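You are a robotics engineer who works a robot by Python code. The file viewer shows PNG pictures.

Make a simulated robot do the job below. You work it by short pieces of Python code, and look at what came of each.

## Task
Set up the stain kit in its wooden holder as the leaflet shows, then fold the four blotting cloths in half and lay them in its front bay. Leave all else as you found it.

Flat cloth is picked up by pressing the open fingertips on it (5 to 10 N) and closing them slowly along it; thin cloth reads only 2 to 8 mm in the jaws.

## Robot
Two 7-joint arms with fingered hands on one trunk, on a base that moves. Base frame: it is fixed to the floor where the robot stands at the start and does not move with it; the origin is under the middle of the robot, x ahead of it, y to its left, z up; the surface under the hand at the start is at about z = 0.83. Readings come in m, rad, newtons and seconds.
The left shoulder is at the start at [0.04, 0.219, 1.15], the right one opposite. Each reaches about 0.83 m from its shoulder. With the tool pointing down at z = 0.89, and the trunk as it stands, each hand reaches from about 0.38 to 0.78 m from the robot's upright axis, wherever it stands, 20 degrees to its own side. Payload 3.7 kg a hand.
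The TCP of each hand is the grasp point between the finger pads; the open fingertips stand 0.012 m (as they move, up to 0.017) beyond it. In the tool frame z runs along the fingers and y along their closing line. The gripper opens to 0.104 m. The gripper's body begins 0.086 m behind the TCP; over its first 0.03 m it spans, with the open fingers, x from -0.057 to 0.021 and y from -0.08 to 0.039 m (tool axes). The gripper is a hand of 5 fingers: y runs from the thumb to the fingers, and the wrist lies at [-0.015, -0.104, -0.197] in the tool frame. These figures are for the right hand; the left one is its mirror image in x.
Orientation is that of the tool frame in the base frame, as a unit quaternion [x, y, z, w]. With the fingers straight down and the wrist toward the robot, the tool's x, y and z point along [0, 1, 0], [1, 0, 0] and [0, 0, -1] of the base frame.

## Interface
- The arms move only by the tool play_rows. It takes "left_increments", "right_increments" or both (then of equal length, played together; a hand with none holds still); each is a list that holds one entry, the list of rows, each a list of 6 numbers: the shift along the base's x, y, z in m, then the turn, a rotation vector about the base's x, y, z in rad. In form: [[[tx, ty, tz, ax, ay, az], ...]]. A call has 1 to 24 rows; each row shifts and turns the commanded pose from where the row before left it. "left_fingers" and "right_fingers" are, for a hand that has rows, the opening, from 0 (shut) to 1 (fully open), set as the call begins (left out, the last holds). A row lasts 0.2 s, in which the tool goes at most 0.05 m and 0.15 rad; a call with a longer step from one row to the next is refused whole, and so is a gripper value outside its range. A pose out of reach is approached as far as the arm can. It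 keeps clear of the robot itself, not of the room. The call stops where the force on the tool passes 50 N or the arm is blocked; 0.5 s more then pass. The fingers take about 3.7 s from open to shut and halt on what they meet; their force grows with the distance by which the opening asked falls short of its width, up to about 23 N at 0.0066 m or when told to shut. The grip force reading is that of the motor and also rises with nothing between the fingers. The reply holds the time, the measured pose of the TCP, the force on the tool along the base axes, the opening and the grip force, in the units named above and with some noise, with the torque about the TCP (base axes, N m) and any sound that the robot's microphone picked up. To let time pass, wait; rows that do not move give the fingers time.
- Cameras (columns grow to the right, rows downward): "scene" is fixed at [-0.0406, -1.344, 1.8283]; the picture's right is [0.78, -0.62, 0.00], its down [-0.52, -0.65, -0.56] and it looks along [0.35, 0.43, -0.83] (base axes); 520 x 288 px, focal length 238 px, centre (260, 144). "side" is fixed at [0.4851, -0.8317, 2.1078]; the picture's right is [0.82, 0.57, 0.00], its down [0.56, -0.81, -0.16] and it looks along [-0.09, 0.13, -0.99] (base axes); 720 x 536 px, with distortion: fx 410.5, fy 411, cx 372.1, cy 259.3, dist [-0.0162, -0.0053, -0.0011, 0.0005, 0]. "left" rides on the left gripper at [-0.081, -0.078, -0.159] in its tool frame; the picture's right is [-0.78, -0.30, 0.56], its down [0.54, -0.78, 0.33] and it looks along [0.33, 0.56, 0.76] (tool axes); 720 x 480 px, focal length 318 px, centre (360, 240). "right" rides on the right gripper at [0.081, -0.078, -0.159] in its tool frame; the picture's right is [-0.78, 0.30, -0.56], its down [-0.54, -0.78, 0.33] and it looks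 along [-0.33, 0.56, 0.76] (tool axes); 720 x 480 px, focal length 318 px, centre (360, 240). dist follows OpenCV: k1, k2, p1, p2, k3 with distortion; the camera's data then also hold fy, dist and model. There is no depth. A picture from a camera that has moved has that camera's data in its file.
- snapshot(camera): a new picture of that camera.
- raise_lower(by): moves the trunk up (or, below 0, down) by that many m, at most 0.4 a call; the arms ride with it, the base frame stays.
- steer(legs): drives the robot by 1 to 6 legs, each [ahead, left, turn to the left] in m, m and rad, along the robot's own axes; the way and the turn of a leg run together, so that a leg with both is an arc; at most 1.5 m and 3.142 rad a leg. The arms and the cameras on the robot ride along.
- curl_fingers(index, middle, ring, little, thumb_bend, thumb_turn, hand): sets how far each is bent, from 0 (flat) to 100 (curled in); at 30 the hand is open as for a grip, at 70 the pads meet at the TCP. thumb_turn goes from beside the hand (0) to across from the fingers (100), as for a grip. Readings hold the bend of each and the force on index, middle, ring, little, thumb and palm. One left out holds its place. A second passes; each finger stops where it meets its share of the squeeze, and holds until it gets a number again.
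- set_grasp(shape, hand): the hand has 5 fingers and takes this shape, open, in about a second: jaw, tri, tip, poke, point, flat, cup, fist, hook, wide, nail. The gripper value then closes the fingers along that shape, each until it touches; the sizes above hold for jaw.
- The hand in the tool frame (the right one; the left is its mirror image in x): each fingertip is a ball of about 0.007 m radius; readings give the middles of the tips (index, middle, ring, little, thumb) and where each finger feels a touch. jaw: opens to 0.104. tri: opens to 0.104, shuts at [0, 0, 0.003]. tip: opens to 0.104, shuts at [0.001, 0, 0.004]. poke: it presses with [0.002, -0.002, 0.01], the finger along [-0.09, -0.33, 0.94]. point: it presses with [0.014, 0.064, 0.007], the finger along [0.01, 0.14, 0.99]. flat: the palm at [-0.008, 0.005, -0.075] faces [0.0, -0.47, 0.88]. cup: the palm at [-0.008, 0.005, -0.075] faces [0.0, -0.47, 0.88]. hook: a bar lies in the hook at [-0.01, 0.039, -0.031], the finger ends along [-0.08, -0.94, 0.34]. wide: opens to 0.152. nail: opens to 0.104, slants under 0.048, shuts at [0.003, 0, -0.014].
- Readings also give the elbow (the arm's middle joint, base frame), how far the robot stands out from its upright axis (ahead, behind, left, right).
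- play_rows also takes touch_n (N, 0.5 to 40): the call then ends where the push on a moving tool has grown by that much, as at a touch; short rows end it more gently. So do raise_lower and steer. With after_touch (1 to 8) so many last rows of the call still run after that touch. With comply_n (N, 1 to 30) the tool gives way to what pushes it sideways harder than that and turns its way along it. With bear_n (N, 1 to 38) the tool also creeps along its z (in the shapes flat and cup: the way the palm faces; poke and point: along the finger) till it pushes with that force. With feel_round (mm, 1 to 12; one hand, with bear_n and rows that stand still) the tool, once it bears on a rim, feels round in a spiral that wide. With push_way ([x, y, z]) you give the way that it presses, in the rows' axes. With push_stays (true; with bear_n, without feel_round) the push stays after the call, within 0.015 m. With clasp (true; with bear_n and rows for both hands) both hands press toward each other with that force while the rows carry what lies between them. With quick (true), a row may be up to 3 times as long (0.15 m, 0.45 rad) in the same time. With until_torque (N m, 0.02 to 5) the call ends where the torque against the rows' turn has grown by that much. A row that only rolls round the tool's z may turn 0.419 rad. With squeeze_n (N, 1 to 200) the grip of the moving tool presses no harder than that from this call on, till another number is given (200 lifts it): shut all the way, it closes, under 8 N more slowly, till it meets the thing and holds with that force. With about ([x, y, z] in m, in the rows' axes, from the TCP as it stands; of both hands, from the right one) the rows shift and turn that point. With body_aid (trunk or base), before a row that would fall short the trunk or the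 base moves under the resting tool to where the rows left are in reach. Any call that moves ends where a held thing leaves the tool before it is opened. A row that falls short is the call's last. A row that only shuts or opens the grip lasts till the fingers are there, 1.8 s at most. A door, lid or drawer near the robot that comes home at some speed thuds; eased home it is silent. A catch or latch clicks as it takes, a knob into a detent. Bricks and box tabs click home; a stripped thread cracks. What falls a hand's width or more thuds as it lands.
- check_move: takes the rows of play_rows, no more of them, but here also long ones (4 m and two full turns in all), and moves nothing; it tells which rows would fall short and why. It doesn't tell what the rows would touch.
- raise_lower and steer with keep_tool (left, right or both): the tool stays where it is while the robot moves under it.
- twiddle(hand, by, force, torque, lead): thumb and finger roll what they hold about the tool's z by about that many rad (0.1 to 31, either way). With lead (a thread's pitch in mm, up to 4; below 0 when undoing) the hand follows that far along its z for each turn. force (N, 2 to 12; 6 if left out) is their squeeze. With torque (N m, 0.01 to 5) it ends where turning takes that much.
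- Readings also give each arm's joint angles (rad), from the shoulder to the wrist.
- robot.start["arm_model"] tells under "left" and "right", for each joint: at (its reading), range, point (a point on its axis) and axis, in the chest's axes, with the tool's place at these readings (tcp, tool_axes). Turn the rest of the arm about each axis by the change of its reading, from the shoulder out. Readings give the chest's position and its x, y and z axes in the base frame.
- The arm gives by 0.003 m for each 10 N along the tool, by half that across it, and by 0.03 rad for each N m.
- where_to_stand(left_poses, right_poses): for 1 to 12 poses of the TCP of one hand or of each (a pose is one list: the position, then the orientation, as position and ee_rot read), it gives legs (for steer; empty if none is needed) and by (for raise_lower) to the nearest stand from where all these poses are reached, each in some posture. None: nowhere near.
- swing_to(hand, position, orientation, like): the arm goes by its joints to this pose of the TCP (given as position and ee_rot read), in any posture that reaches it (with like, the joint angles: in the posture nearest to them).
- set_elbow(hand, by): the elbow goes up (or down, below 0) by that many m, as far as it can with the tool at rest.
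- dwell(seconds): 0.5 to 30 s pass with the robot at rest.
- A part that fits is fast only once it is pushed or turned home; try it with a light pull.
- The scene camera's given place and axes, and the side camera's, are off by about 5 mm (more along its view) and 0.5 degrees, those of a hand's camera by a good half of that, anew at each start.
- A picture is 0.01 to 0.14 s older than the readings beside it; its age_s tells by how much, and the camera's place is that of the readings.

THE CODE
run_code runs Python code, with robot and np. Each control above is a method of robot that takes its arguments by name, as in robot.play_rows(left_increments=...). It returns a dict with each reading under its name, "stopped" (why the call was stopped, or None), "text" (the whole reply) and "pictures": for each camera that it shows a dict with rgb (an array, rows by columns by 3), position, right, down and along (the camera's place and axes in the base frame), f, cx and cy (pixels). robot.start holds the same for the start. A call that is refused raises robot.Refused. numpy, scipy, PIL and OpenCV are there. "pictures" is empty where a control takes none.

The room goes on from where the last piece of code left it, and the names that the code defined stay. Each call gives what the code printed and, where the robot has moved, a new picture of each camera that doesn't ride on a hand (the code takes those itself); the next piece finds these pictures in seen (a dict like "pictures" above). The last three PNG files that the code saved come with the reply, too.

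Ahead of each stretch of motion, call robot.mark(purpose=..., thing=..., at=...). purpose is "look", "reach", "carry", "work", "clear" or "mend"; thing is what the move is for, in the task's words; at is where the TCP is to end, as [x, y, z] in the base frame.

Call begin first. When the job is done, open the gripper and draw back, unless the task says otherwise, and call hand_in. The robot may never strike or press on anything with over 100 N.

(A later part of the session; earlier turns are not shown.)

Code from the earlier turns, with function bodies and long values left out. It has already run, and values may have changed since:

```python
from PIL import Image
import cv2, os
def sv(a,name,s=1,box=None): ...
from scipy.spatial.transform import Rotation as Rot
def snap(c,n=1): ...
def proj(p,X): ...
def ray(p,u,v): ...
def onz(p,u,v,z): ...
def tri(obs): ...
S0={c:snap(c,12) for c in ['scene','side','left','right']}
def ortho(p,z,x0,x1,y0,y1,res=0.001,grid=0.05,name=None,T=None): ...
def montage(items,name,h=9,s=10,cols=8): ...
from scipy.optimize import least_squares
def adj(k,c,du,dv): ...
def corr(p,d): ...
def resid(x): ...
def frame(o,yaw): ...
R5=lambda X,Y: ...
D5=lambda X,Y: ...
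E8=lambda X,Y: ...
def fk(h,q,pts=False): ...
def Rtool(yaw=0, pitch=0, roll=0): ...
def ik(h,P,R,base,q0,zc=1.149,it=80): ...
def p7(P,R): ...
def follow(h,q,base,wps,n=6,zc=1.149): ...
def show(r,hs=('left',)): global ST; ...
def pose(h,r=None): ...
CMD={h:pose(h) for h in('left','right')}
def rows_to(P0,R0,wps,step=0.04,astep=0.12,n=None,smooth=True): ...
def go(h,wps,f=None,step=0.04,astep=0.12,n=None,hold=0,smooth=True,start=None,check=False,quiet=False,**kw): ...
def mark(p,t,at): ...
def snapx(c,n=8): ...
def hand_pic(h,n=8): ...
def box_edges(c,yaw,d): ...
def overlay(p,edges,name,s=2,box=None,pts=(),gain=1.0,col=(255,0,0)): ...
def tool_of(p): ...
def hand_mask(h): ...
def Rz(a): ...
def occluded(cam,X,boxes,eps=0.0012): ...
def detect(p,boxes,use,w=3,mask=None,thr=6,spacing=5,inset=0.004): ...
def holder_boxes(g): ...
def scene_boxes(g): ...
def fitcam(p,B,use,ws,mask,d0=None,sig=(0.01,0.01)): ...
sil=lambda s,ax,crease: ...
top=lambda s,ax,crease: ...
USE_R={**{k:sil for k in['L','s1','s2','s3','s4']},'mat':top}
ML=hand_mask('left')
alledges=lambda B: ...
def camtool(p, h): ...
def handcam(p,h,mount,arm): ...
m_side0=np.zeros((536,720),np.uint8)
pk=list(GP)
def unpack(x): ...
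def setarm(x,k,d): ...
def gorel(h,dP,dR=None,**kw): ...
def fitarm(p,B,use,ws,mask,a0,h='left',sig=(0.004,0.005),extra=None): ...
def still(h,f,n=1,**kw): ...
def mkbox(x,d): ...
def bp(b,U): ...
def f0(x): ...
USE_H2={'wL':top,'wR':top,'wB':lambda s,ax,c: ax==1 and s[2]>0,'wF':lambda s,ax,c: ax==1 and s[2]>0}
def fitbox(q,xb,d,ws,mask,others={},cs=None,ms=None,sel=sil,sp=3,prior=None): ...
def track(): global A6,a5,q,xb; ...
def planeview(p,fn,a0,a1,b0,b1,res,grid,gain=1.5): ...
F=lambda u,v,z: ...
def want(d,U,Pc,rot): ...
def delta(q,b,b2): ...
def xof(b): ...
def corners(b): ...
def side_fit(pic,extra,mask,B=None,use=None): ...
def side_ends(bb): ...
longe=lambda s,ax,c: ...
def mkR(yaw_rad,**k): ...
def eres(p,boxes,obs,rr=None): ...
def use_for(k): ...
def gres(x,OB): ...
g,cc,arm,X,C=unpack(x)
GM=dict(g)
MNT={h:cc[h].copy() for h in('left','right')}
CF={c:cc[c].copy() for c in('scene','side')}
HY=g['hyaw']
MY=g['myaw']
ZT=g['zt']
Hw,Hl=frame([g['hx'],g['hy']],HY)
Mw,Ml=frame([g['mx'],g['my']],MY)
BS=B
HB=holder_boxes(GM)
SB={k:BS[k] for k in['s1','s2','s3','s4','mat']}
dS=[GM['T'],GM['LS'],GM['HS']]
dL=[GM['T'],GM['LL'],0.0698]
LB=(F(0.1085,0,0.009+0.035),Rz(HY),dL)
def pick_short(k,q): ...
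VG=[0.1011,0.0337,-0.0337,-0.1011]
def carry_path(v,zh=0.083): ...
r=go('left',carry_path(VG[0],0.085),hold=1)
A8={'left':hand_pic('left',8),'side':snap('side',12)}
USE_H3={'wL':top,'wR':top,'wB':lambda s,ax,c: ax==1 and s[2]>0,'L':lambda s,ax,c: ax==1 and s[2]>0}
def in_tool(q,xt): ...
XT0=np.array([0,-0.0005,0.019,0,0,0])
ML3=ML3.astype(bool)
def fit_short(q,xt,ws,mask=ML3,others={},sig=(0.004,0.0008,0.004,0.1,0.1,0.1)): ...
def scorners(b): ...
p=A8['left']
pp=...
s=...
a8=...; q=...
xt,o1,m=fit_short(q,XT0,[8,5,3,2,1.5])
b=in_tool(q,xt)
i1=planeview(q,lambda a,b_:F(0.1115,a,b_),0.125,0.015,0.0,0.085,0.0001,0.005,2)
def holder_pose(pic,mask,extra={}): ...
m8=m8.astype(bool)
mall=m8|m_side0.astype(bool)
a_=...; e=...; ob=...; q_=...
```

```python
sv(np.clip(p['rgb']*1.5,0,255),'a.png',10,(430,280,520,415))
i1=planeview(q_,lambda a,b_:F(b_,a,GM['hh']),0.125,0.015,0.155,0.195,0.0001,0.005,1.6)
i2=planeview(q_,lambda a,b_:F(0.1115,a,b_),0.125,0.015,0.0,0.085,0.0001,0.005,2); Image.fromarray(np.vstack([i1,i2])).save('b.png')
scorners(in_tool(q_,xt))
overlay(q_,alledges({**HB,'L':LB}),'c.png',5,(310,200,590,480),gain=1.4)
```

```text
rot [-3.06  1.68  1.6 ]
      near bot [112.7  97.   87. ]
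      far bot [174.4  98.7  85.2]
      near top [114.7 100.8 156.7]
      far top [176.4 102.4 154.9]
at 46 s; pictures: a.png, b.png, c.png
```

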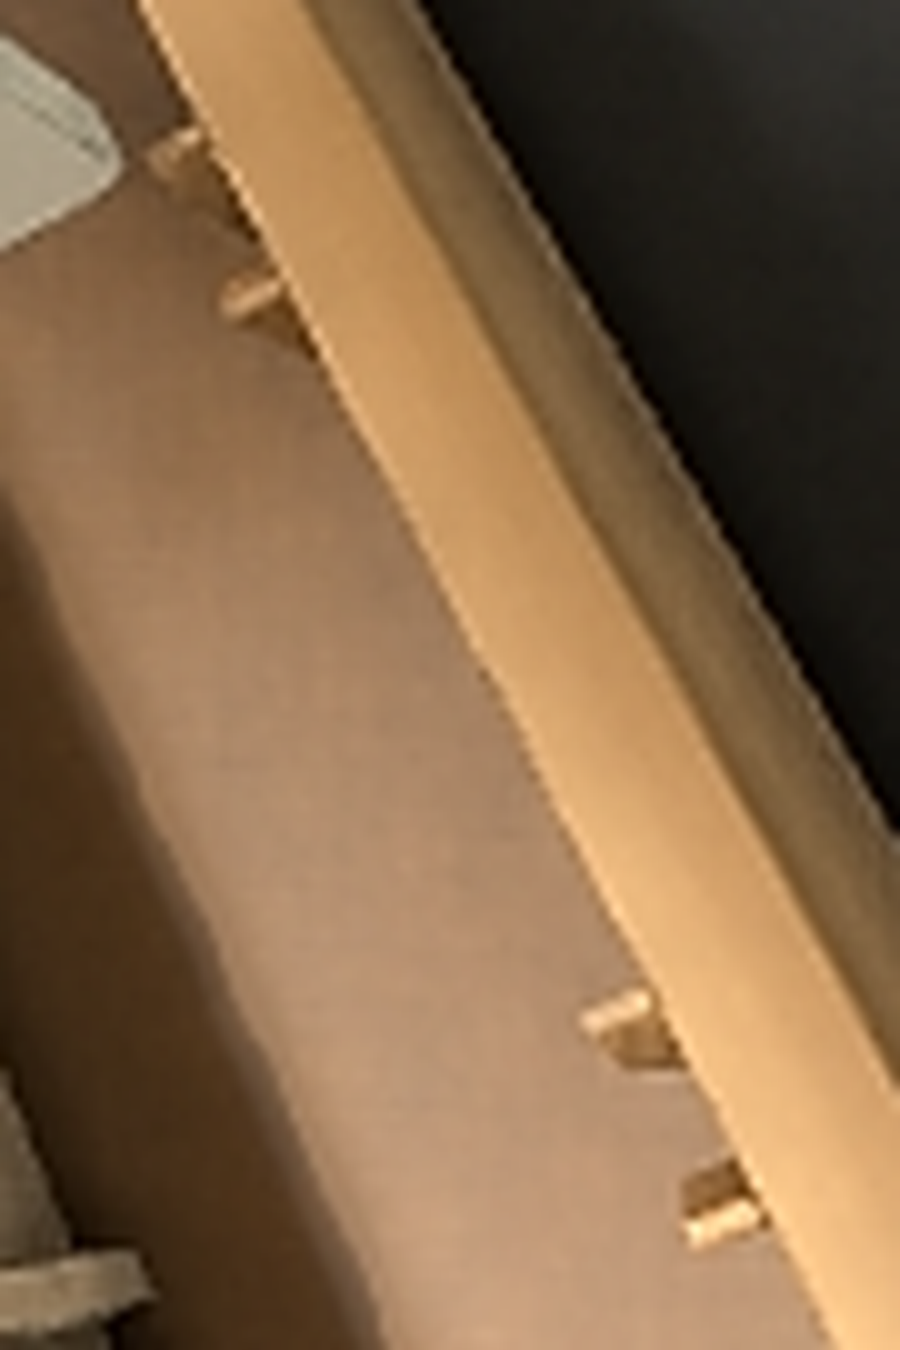

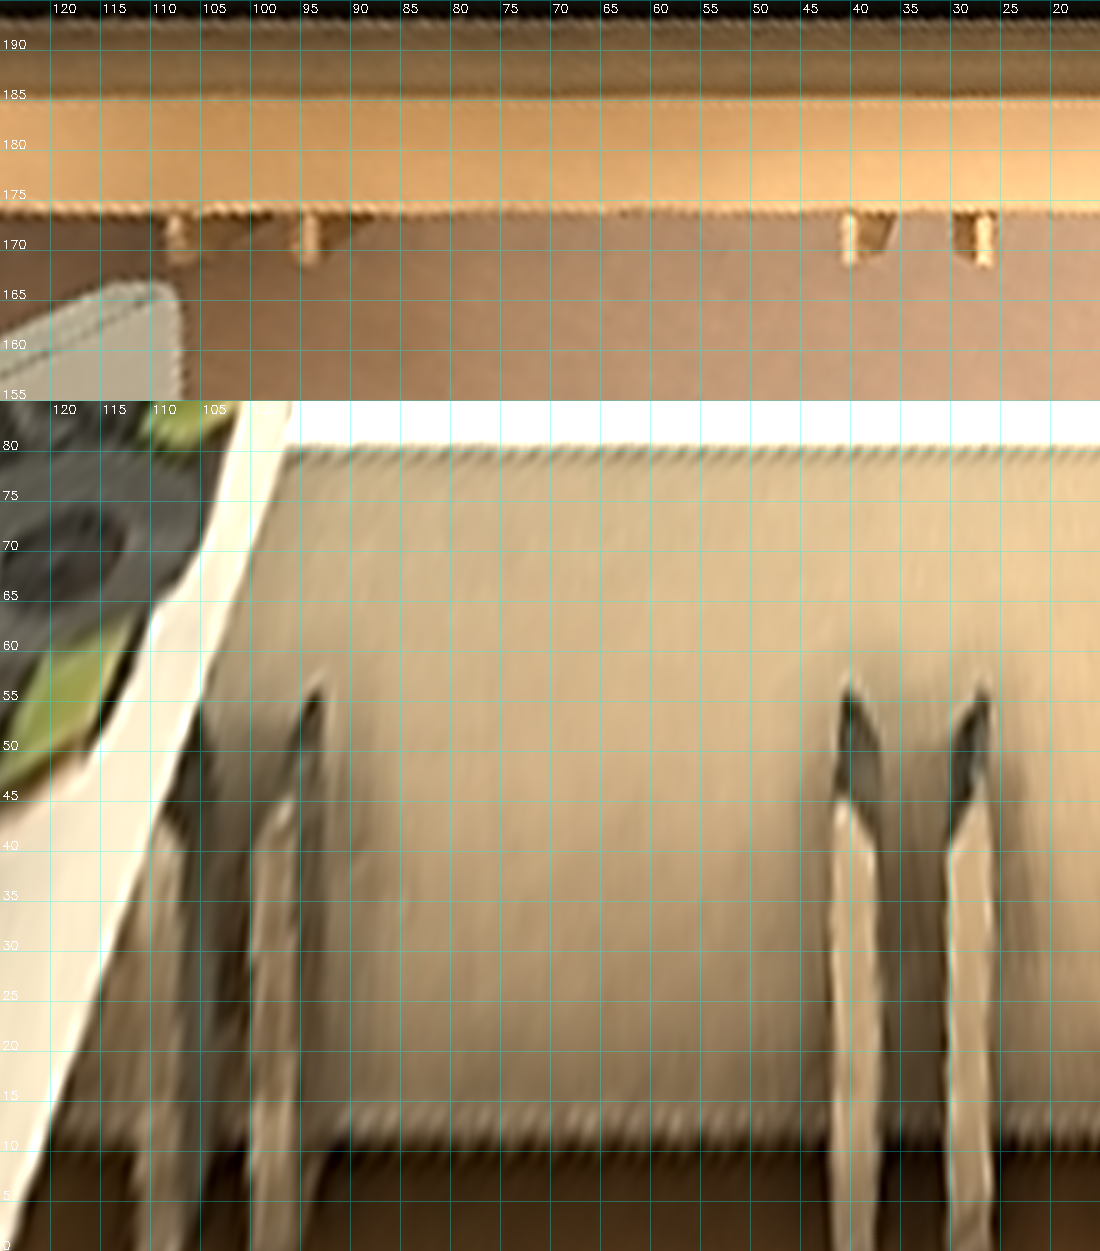

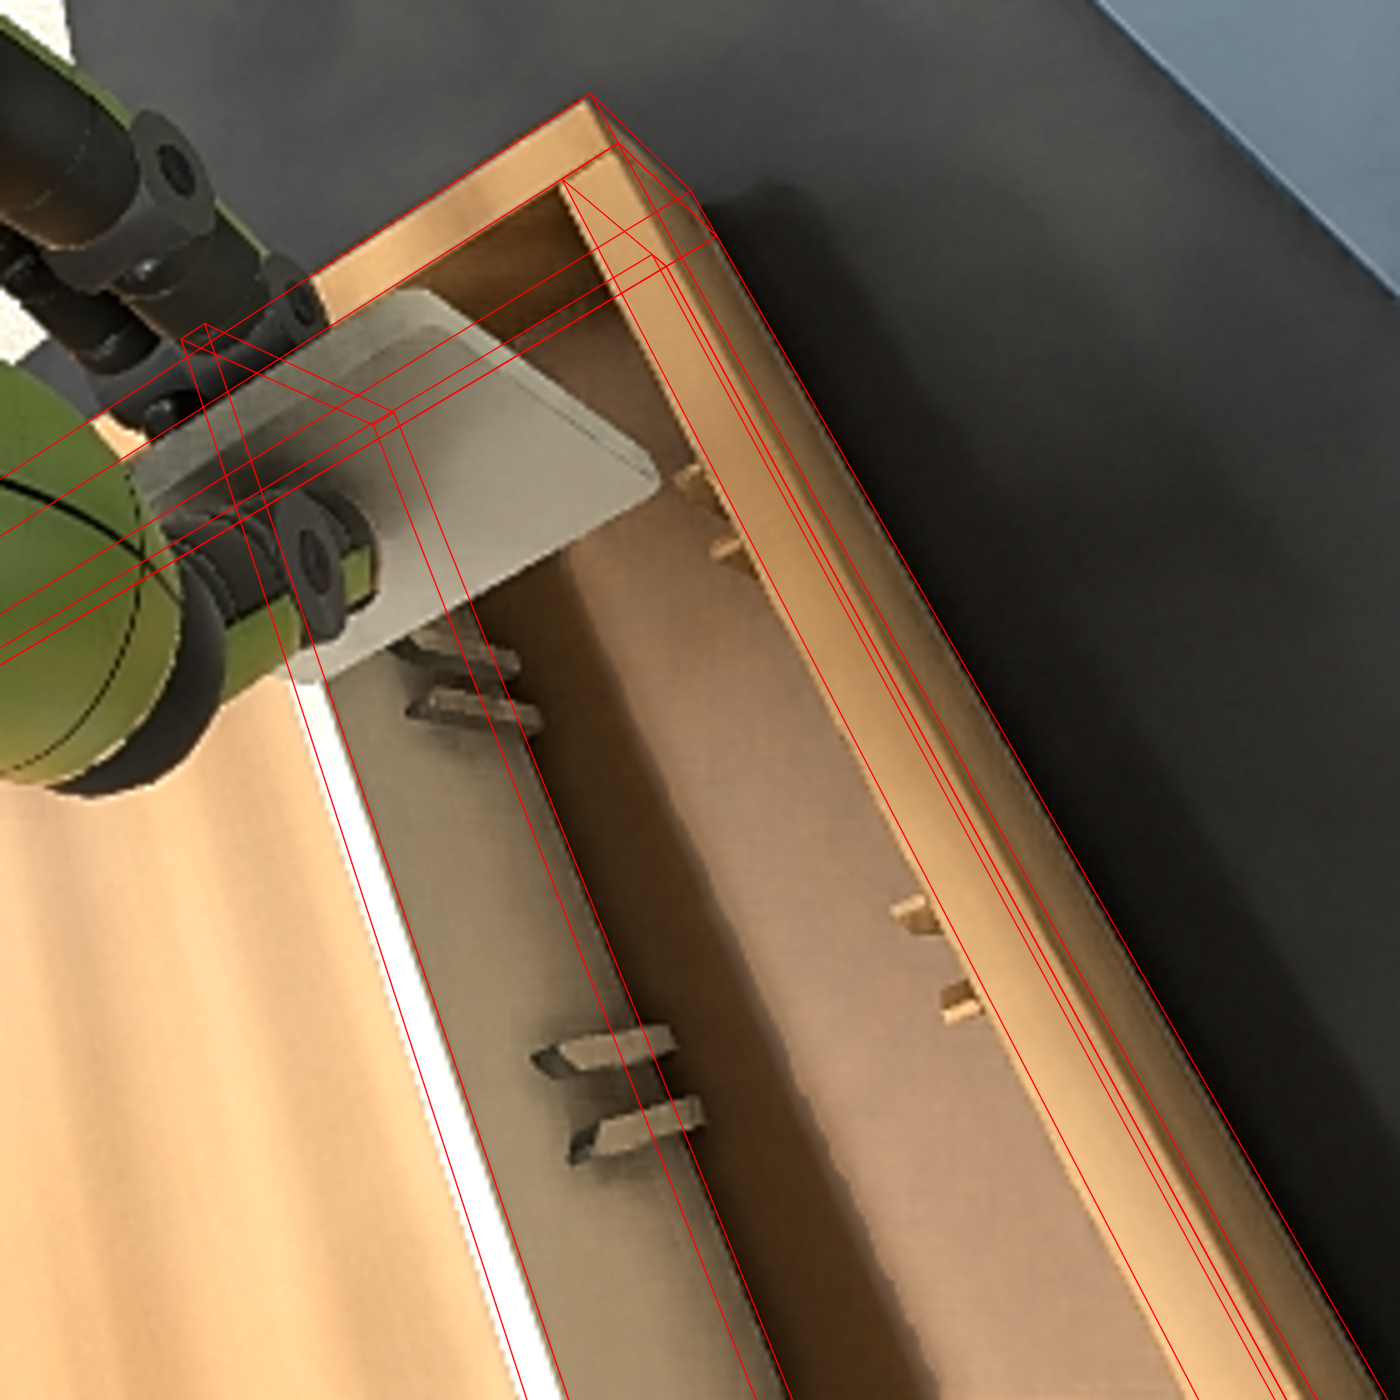

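```python
def fit_cell(p,a0,occ,ws=(3,2,1.5)):
    am,qm,ob,e=fitarm(p,{**HB,**SB,'L':LB},{'mat':top},[4,2,1.5],ML3,a0,extra=occ,sig=(0.003,0.003))
    a=am.copy(); Bx={**HB,'L':LB}
    for w in ws:
        ob2=detect(handcam(p,'left',MNT['left'],a),{**Bx,**occ},USE_H3,w,ML3)
        s=least_squares(lambda x:np.r_[eres(handcam(p,'left',MNT['left'],x),Bx,ob2)/0.4,(x-am)/[0.003,0.003,0.0003,0.0003,0.0003,0.001]],a,loss='soft_l1',x_scale=0.01); a=s.x
    qq=handcam(p,'left',MNT['left'],a)
    print('  mat',am,len(ob),round(np.median(abs(e)),2) if len(e) else None,'holder',a,len(ob2),round(np.median(abs(eres(qq,Bx,ob2))),2))
    return a,qq,am
LB=(F(0.1088,0,0.009+0.035),Rz(HY),dL)
a8,q,am=fit_cell(p,a_,{'occ':b}); b=in_tool(q,xt); scorners(b)
def wantS(U,Pc,rot):
    R=Rz(HY)@Rot.from_rotvec(np.radians(rot)).as_matrix()@Rz(np.pi/2)
    return (np.array(Pc)-R@(np.array(U)*np.array(dS)/2),R,dS)
def short_way(q,b,specs):
    P0,R0=CMD['left']; W=[]
    for u,v,z,tilt in specs:
        dP,dR=delta(q,b,wantS((0,1,-1),F(u,v,z),(0,tilt,0))); W.append((P0+dP,Rot.from_rotvec(dR).as_matrix()@R0))
    return W
def look_short(name='a.png'):
    global p,q,a8,am,xt,b
    p=hand_pic('left',6)
    q=handcam(p,'left',MNT['left'],a8)
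    a8,q,am=fit_cell(p,am,{'occ':in_tool(q,xt),**PLACED})
    xt,o1,m=fit_short(q,xt,[5,3,2,1.5],others={'L':LB}); b=in_tool(q,xt); print('   in tool',xt[:3],np.degrees(xt[3:]).round(1),len(o1),round(m,2)); scorners(b)
    overlay(q,box_edges(*b),name,6,(320,230,520,400),pts=[F(0.175,v+s_,GM['hh']) for v in VG for s_ in(-0.0067,0.0067)]+[F(0.1116,v+s_,0.054) for v in VG for s_ in(-0.0067,0.0067)],gain=1.5)
PLACED={}
r=go('left',short_way(q,b,[(0.1135,0.1009,0.080,1.2),(0.1122,0.1009,0.058,1.2)]),n=4,hold=1,touch_n=5)
look_short()
```

```text
mat [-0.0037  0.0021 -0.0014 -0.0013  0.0024  0.0035] 63 0.04 holder [-0.0022  0.0019 -0.0007 -0.0013  0.0024  0.003 ] 81 0.23
    rot [-3.08  1.69  1.58]
      near bot [114.2  97.   87.8]
      far bot [176.   98.6  85.9]
      near top [116.3 100.7 157.5]
      far top [178.  102.4 155.6]
t 48.2 stopped: None base [-0.1231, -0.7378, -0.168] chest z 1.1489
left [ 0.3948 -0.5387  0.9289] H [0.1469 0.1007 0.9289] rpy [-0.4 -3.  80.5] F [-0.4, 0.1, 0.0] T [-0.02, -0.05, -0.03] w 0.0 gf 23.4 ff [10.3, 11.9, 0.0, 0.0, 22.3, 0.0] q [ 1.88  0.64 -2.08  1.76 -1.74  1.82 -0.52]
  | left joints allow a turn about the tool's z of: [2.094, -3.84]
   err [-0.0003 -0.0007 -0.0004] [-0.0006  0.0004  0.0016]
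  mat [-0.0038  0.0022 -0.0016 -0.0017  0.0032  0.0044] 60 0.03 holder [-0.0023  0.0017 -0.0008 -0.0017  0.0032  0.0036] 68 0.24
   in tool [ 0.0001 -0.0008  0.0172] [2.  1.  1.9] 91 0.15
    rot [ 0.76  0.78 -3.11]
      near bot [112.4 103.3  56.6]
      far bot [174.1  99.9  55.7]
      near top [113.3 102.3 126.4]
      far top [175.   99.  125.6]
at 48 s; pictures: scene, side, a.png
```

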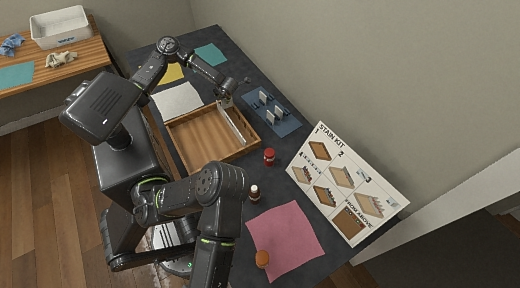

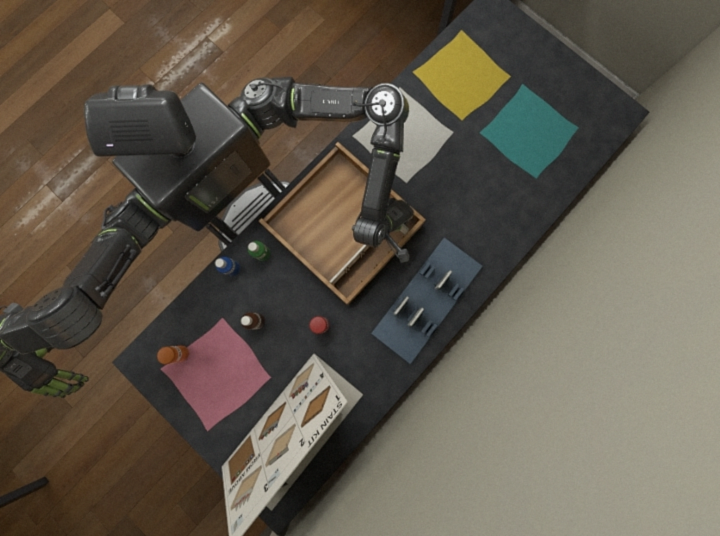

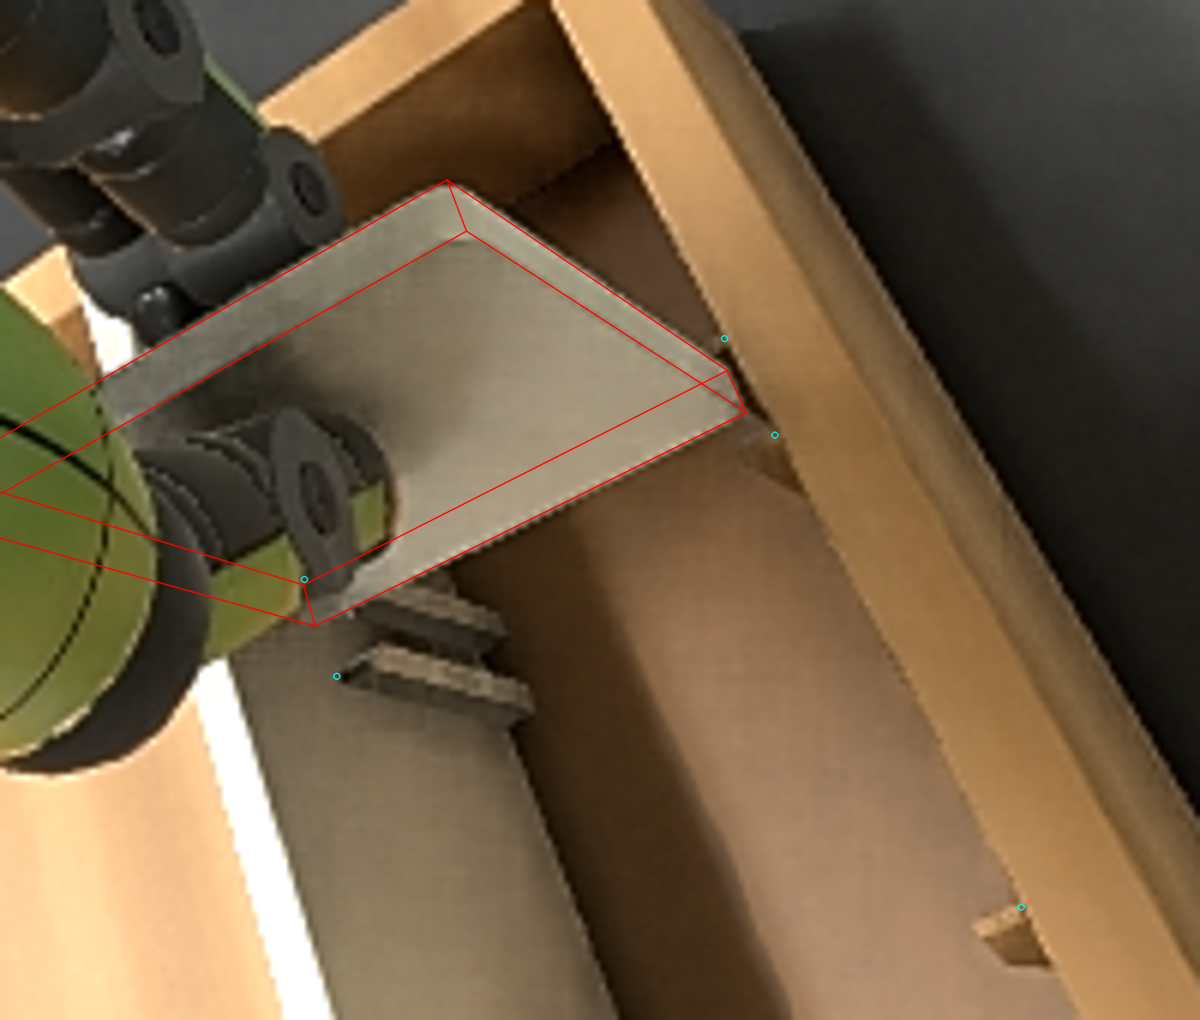

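```python
mark('work','short divider',F(0.1435,VG[0],0.063))
def seat_short(v,yawfrac=0.75):
    P0,R0=CMD['left']; W=[]
    yaw=np.degrees(Rot.from_matrix(Rz(HY).T@b[1]@Rz(np.pi/2).T).as_rotvec())[2]*(1-yawfrac)
    for u,z,tilt in[(0.1431,0.0545,0.8),(0.1432,0.044,0.3),(0.1433,0.003,0)]:
        dP,dR=delta(q,b,wantS((0,0,-1),F(u,v,z),(0,tilt,yaw))); W.append((P0+dP,Rot.from_rotvec(dR).as_matrix()@R0))
    r0=pose('left')[0]; zb=bp(b,(0,0,-1))[2]-ZT
    rows=[]; s=CMD['left']
    for w,n in zip(W,(2,2,7)):
        rr,s=rows_to(*s,[w],n=n,smooth=False); rows+=rr
    r=robot.play_rows(left_increments=[rows+[[0.0]*6]*2],touch_n=9); show(r)
    CMD['left']=pose('left') if r['stopped'] else s
    print('   foot about',(zb+pose('left')[0][2]-r0[2])*1000)
    return r
r=seat_short(0.1007)
look_short()
```

```text
t 51.6 stopped: None base [-0.1231, -0.7378, -0.168] chest z 1.149
left [ 0.3946 -0.5389  0.8792] H [0.1467 0.1005 0.8792] rpy [-1.5 -2.4 82.8] F [-2.0, -0.6, 7.8] T [0.05, -0.01, 0.05] w 0.0 gf 23.3 ff [12.8, 11.9, 0.0, 0.0, 25.1, 0.0] q [ 1.77  0.62 -2.1   1.72 -1.79  1.74 -0.44]
  | left joints allow a turn about the tool's z of: [2.094, -3.84]
   foot about 6.472784315663893
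  mat [-0.0034  0.0023 -0.0014 -0.0023  0.0043  0.0055] 54 0.03 holder [-0.002   0.0019 -0.0009 -0.0023  0.0043  0.0051] 54 0.32
   in tool [ 0.003  -0.0008  0.0143] [ 2.8  7.7 -1.2] 50 0.58
    rot [-0.6   6.48  2.38]
      near bot [106.5  99.   13.2]
      far bot [167.8 101.5   6.2]
      near top [114.3  99.9  82.6]
      far top [175.7 102.4  75.6]
at 52 s; pictures: scene, side, a.png
```

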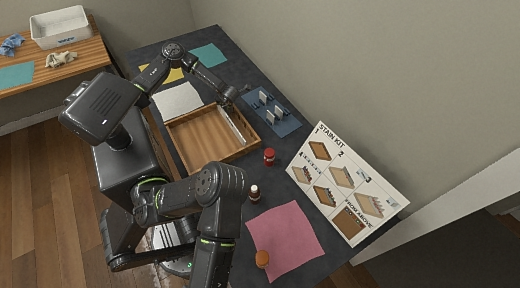

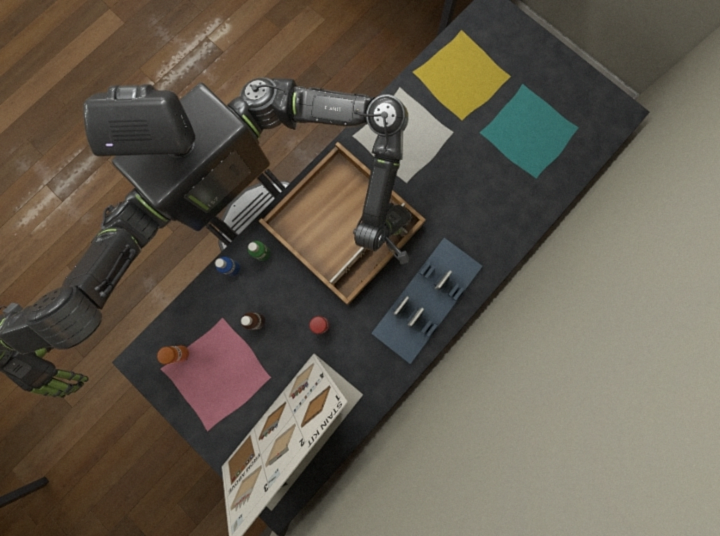

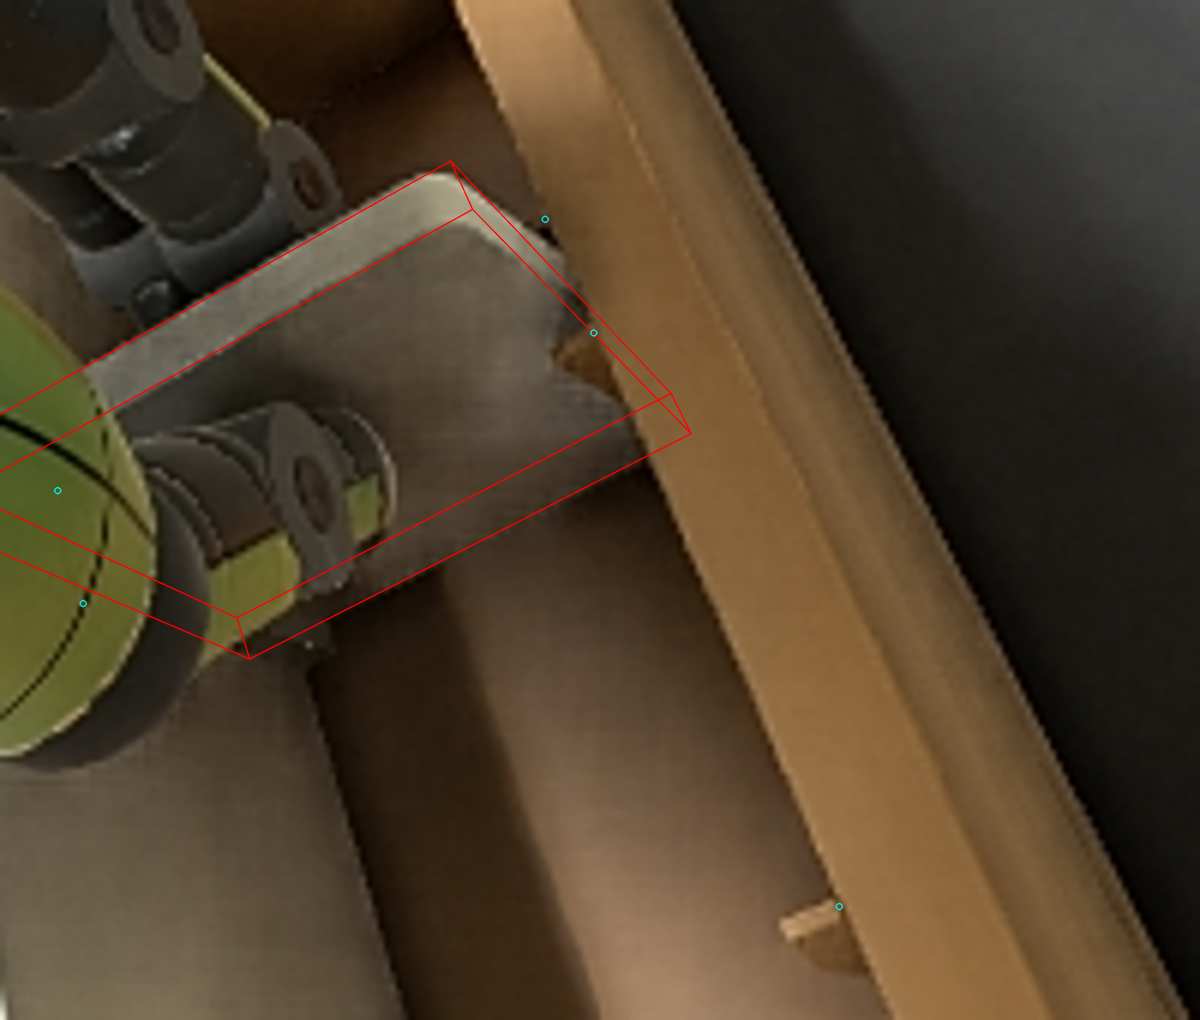

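```python
PLACED['d0']=(F(0.1433,VG[0],0.044),Rz(HY+np.pi/2),dS)
AOFF={'s1':np.array([-0.0038,0.0003,0.0016]),'s2':np.array([-0.0018,0.0004,0.002]),'s3':np.array([-0.003,0.0005,0.0016]),'s4':np.array([-0.0012,0.0005,0.002])}
def fetch_short(k):
    P0,R0=CMD['left']
    mark('clear','short divider',P0+[0,0,0.05])
    r=go('left',[(P0+[0,0,0.005],R0)],f=0.27,n=2,hold=1)
    c,R_,d=BS[k]; T=c+R_@np.array([0.0008,0.0005,0.019])-AOFF[k]+[0.0004,0,0.0005]
    mark('reach','short divider',T)
    zt_=0.938; Y=np.degrees(MY)
    W=[(np.r_[P0[:2],0.921],R0),(np.r_[P0[:2]+0.1*(T-P0)[:2],zt_],Rtool(73)),(np.r_[P0[:2]+0.93*(T-P0)[:2],zt_],Rtool(Y+5)),(np.r_[T[:2],0.918],Rtool(Y)),(T,Rtool(Y))]
    r=go('left',W,astep=0.13,step=0.03)
    pp_=hand_pic('left',4)
    a_,q_,ob,e=fitarm(pp_,{**HB,**SB},{j:USE_R[j] for j in SB if j!=k},[4,2.5,1.5],ML,np.r_[AOFF[k],0,0,0],sig=(0.004,0.004))
    print('  arm',a_,len(ob),round(np.median(abs(e)),2),'rel',(q_['P']-c)@R_)
    return pp_,(q_['P']-c)@R_
pp_,rel=fetch_short('s2')
sv(pp_['rgb'],'a.png',1.5)
if abs(rel[0])<0.003 and abs(rel[1])<0.003: r=still('left',0); print(r['left_fingertips'])
```

```text
t 52.7 stopped: None base [-0.1231, -0.7378, -0.168] chest z 1.1488
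left [ 0.3937 -0.5384  0.8807] H [0.1457 0.1009 0.8807] rpy [-1.3 -2.3 82.7] F [0.0, -0.2, -0.1] T [0.03, -0.01, 0.0] w 0.0278 gf 0.0 ff [0.0, 0.1, 0.0, 0.0, 0.0, 0.1] q [ 1.78  0.63 -2.1   1.73 -1.79  1.75 -0.44]
  | left joints allow a turn about the tool's z of: [2.094, -3.84]
   err [-0.0007 -0.0003 -0.0004] [-0.0009 -0.002  -0.0013]
t 56.4 stopped: None base [-0.1231, -0.7378, -0.168] chest z 1.1488
left [ 0.5967 -0.5925  0.8774] H [0.3543 0.0756 0.8774] rpy [-0.4  0.1 -2.8] F [0.1, -0.6, -0.2] T [0.07, 0.0, 0.04] w 0.0296 gf 0.1 ff [0.0, 0.0, 0.1, 0.1, 0.1, 0.1] q [ 1.64  0.58 -1.98  1.09 -1.83  0.77 -2.28]
  | left joints allow a turn about the tool's z of: [0.349, -1.222]
   err [ 0.0003 -0.0003 -0.0008] [-0.007   0.0016  0.0009]
  arm [-0.0034  0.0016 -0.0003 -0.0075  0.0026  0.0053] 179 0.17 rel [-0.0003  0.0013  0.0165]
t 58.7 stopped: None base [-0.1231, -0.7378, -0.168] chest z 1.149
left [ 0.597  -0.5925  0.8774] H [0.3546 0.0756 0.8774] rpy [-0.4  0.1 -2.8] F [0.4, 0.1, -0.1] T [0.02, -0.04, 0.01] w 0.0015 gf 22.9 ff [10.0, 12.2, 0.1, 0.0, 21.6, 0.0] q [ 1.64  0.58 -1.98  1.09 -1.83  0.77 -2.28]
  | left joints allow a turn about the tool's z of: [0.349, -1.222]
[[-0.0101, 0.0053, 0.0032], [0.006, 0.0065, 0.0028], [0.0251, -0.0076, -0.0603], [0.0358, -0.0074, -0.0662], [-0.0011, -0.0091, 0.0017]]
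at 59 s; pictures: scene, side, a.png
```

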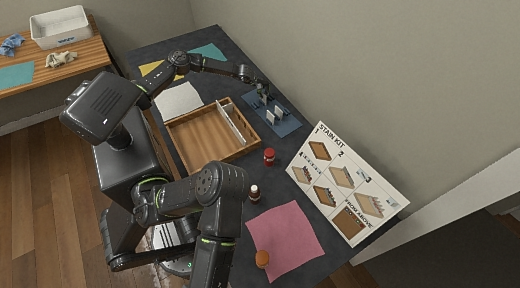

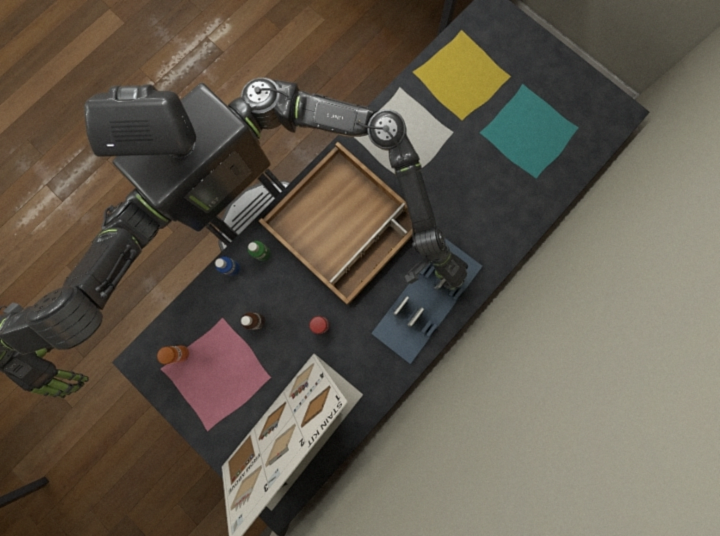

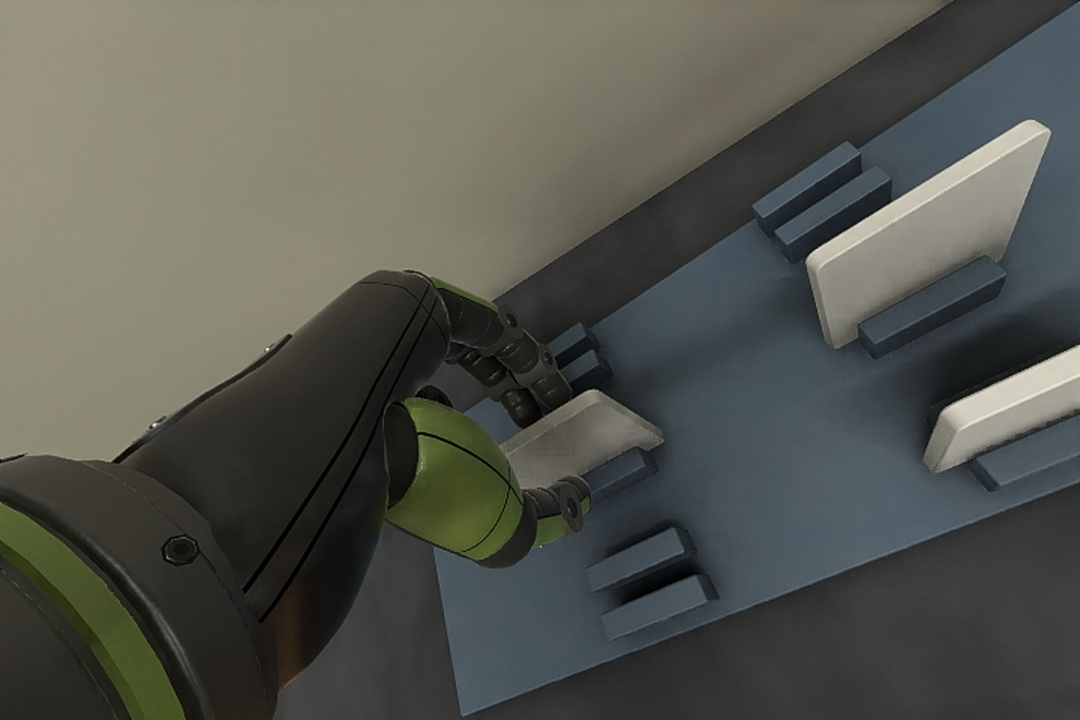

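```python
def carry_short(k,i):
    global am,a8,xt
    del SB[k]
    P0,R0=CMD['left']; Y=np.degrees(HY); v=VG[i]
    T=F(0.152,v-0.001,0.064+0.054); top_=P0[2]+0.083
    W=[(P0+[0,0,0.035],R0),(np.r_[P0[:2]+0.1*(T-P0)[:2],top_],Rtool(6)),(np.r_[P0[:2]+0.72*(T-P0)[:2],top_],Rtool(62)),(T,Rtool(Y+90)@Rot.from_rotvec([-0.02,0,0]).as_matrix())]
    mark('carry','short divider',F(0.1435,v,0.063))
    r=go('left',W,hold=1,astep=0.13); print(r['left_fingertips'])
    xt=np.array([0,-0.0008,0.017,0.04,0.02,0])
carry_short('s2',1)
look_short()
sv(p['rgb'],'b.png',1.5)
```

```text
t 62.0 stopped: None base [-0.1231, -0.7378, -0.168] chest z 1.1486
left [ 0.3908 -0.607   0.9379] H [0.1524 0.0325 0.9379] rpy [-0.2 -1.  82. ] F [-0.1, 0.3, -0.4] T [-0.02, -0.01, -0.02] w 0.0026 gf 23.1 ff [10.6, 10.5, 0.0, 0.1, 21.0, 0.0] q [ 1.89  0.46 -2.06  1.66 -1.59  1.81 -0.44]
  | left joints allow a turn about the tool's z of: [2.269, -3.84]
   err [ 0.0004 -0.0002  0.0002] [-0.0021 -0.0025 -0.0004]
[[-0.0079, 0.0058, 0.0043], [0.0113, 0.0048, 0.0027], [0.0248, -0.0034, -0.0648], [0.0368, -0.0067, -0.0706], [0.0002, -0.0084, 0.0023]]
  mat [-0.0032  0.003  -0.0006 -0.002   0.0039  0.0055] 72 0.03 holder [-0.0017  0.0029 -0.0008 -0.002   0.0039  0.0064] 83 0.15
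   in tool [-0.0001 -0.0011  0.0164] [ 2.9  0.8 -4.1] 95 0.17
    rot [-1.96  0.78  4.58]
      near bot [119.2  29.5  66.4]
      far bot [180.8  34.5  65.5]
      near top [120.   32.  136.2]
      far top [181.6  36.9 135.3]
at 62 s; pictures: scene, side, a.png, b.png
```

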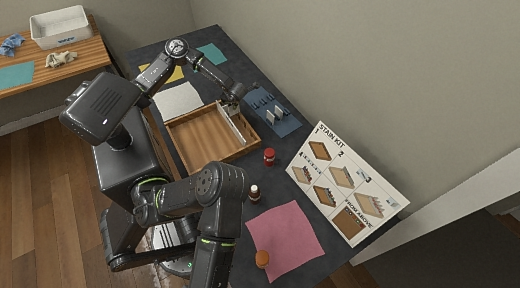

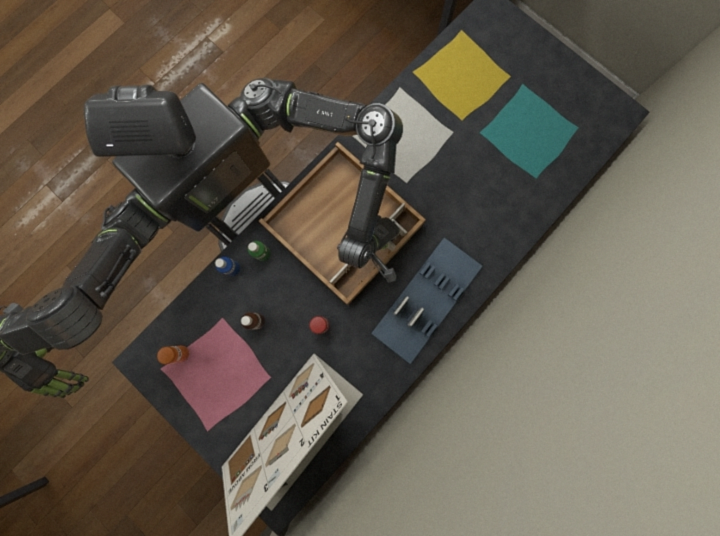

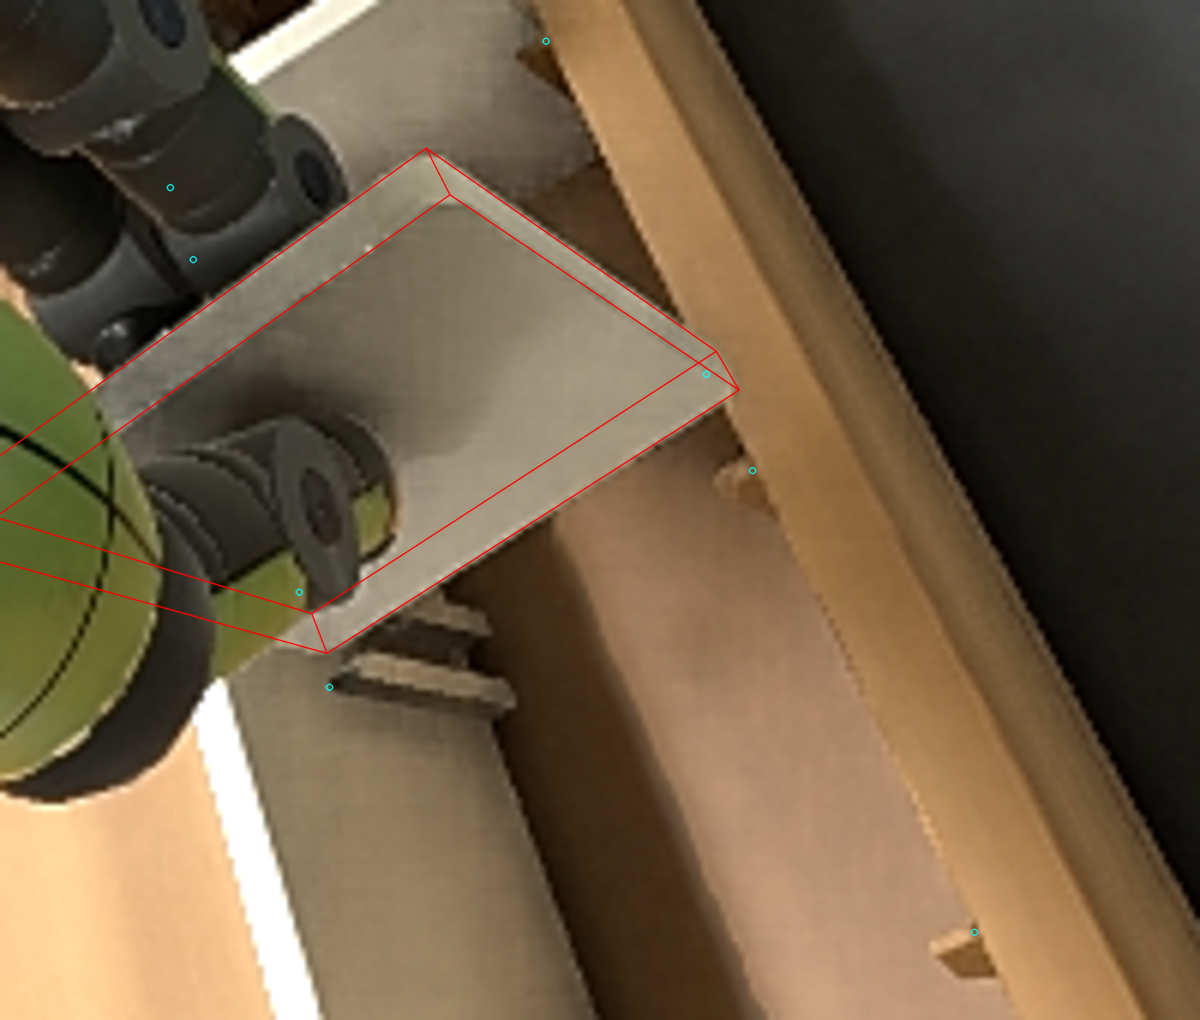

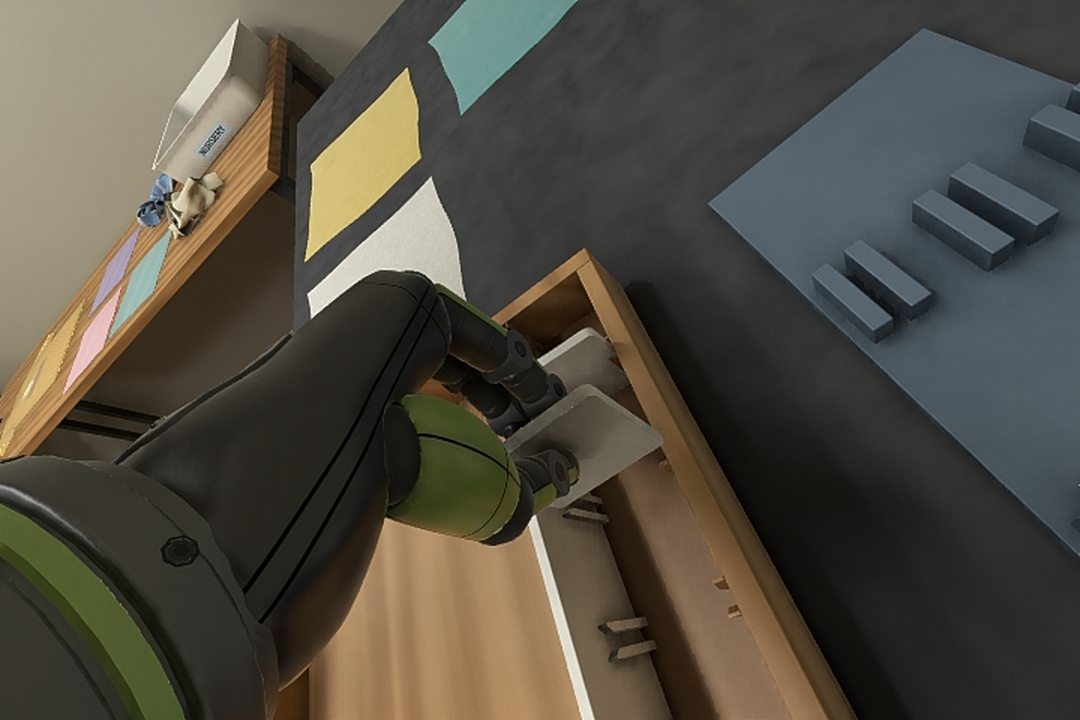

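```python
def to_mouth(v):
    P0,R0=CMD['left']; W=[]
    yaw=np.degrees(Rot.from_matrix(Rz(HY).T@b[1]@Rz(np.pi/2).T).as_rotvec())[2]*0.25
    dP,dR=delta(q,b,wantS((0,0,-1),F(0.1433,v,0.057),(0,1.0,yaw)))
    r=go('left',[(P0+dP,Rot.from_rotvec(dR).as_matrix()@R0)],n=3,hold=1,touch_n=5)
    look_short()
    n_=Hl(bp(b,(0,1,-1))); f_=Hl(bp(b,(0,-1,-1)))
    return abs(n_[1]-v)<0.004 and abs(f_[1]-v)<0.004 and abs((n_[0]+f_[0])/2-0.1432)<0.002
def do_seat(i):
    mark('work','short divider',F(0.1435,VG[i],0.063))
    r=seat_short(VG[i]-0.0002)
    PLACED['d%d'%i]=(F(0.1433,VG[i],0.044),Rz(HY+np.pi/2),dS)
    pp_=hand_pic('left',4); sv(np.clip(pp_['rgb']*1.4,0,255),'b.png',4,(280,160,560,420))
if to_mouth(VG[1]-0.0002): do_seat(1)
```

```text
t 63.0 stopped: None base [-0.1231, -0.7378, -0.168] chest z 1.1487
left [ 0.3846 -0.6065  0.9284] H [0.1462 0.0322 0.9284] rpy [ 0.2 -2.9 78.6] F [0.0, 0.0, -0.3] T [0.01, 0.0, 0.0] w 0.0026 gf 22.5 ff [10.3, 10.8, 0.0, 0.0, 21.3, 0.0] q [ 1.88  0.45 -2.08  1.7  -1.62  1.81 -0.45]
  | left joints allow a turn about the tool's z of: [2.269, -3.84]
   err [ 0.0005 -0.0003 -0.0004] [-0.0039 -0.0016  0.0016]
  mat [-0.0031  0.003  -0.0006 -0.0023  0.0039  0.005 ] 71 0.03 holder [-0.0016  0.0031 -0.001  -0.0023  0.0039  0.0059] 88 0.13
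   in tool [ 0.     -0.0011  0.0164] [ 3.   0.5 -3.3] 95 0.14
    rot [-0.3   0.93  0.28]
      near bot [112.1  33.1  57. ]
      far bot [173.9  33.4  56. ]
      near top [113.2  33.5 126.8]
      far top [175.   33.8 125.8]
t 66.4 stopped: stopped in row 13 (left hand): the force on the tool changed by as much as was asked; the commanded pose now lies on the row's line, as far along as the tool got base [-0.1231, -0.7378, -0.168] chest z 1.1486
left [ 0.3842 -0.6055  0.8788] H [0.1457 0.0331 0.8788] rpy [-0.4 -3.1 78.2] F [-1.0, 1.9, 2.8] T [-0.06, -0.05, 0.01] w 0.0019 gf 23.3 ff [10.9, 12.4, 0.0, 0.0, 21.7, 0.0] q [ 1.78  0.43 -2.12  1.68 -1.7   1.74 -0.4 ]
  | left joints allow a turn about the tool's z of: [2.094, -3.84] | stopped in row 13 (left hand): the force on the tool changed by as much as was asked; the commanded pose now lies on the row's line, as far along as the tool got
   foot about 6.862026741582206
at 66 s; pictures: scene, side, a.png, b.png
```

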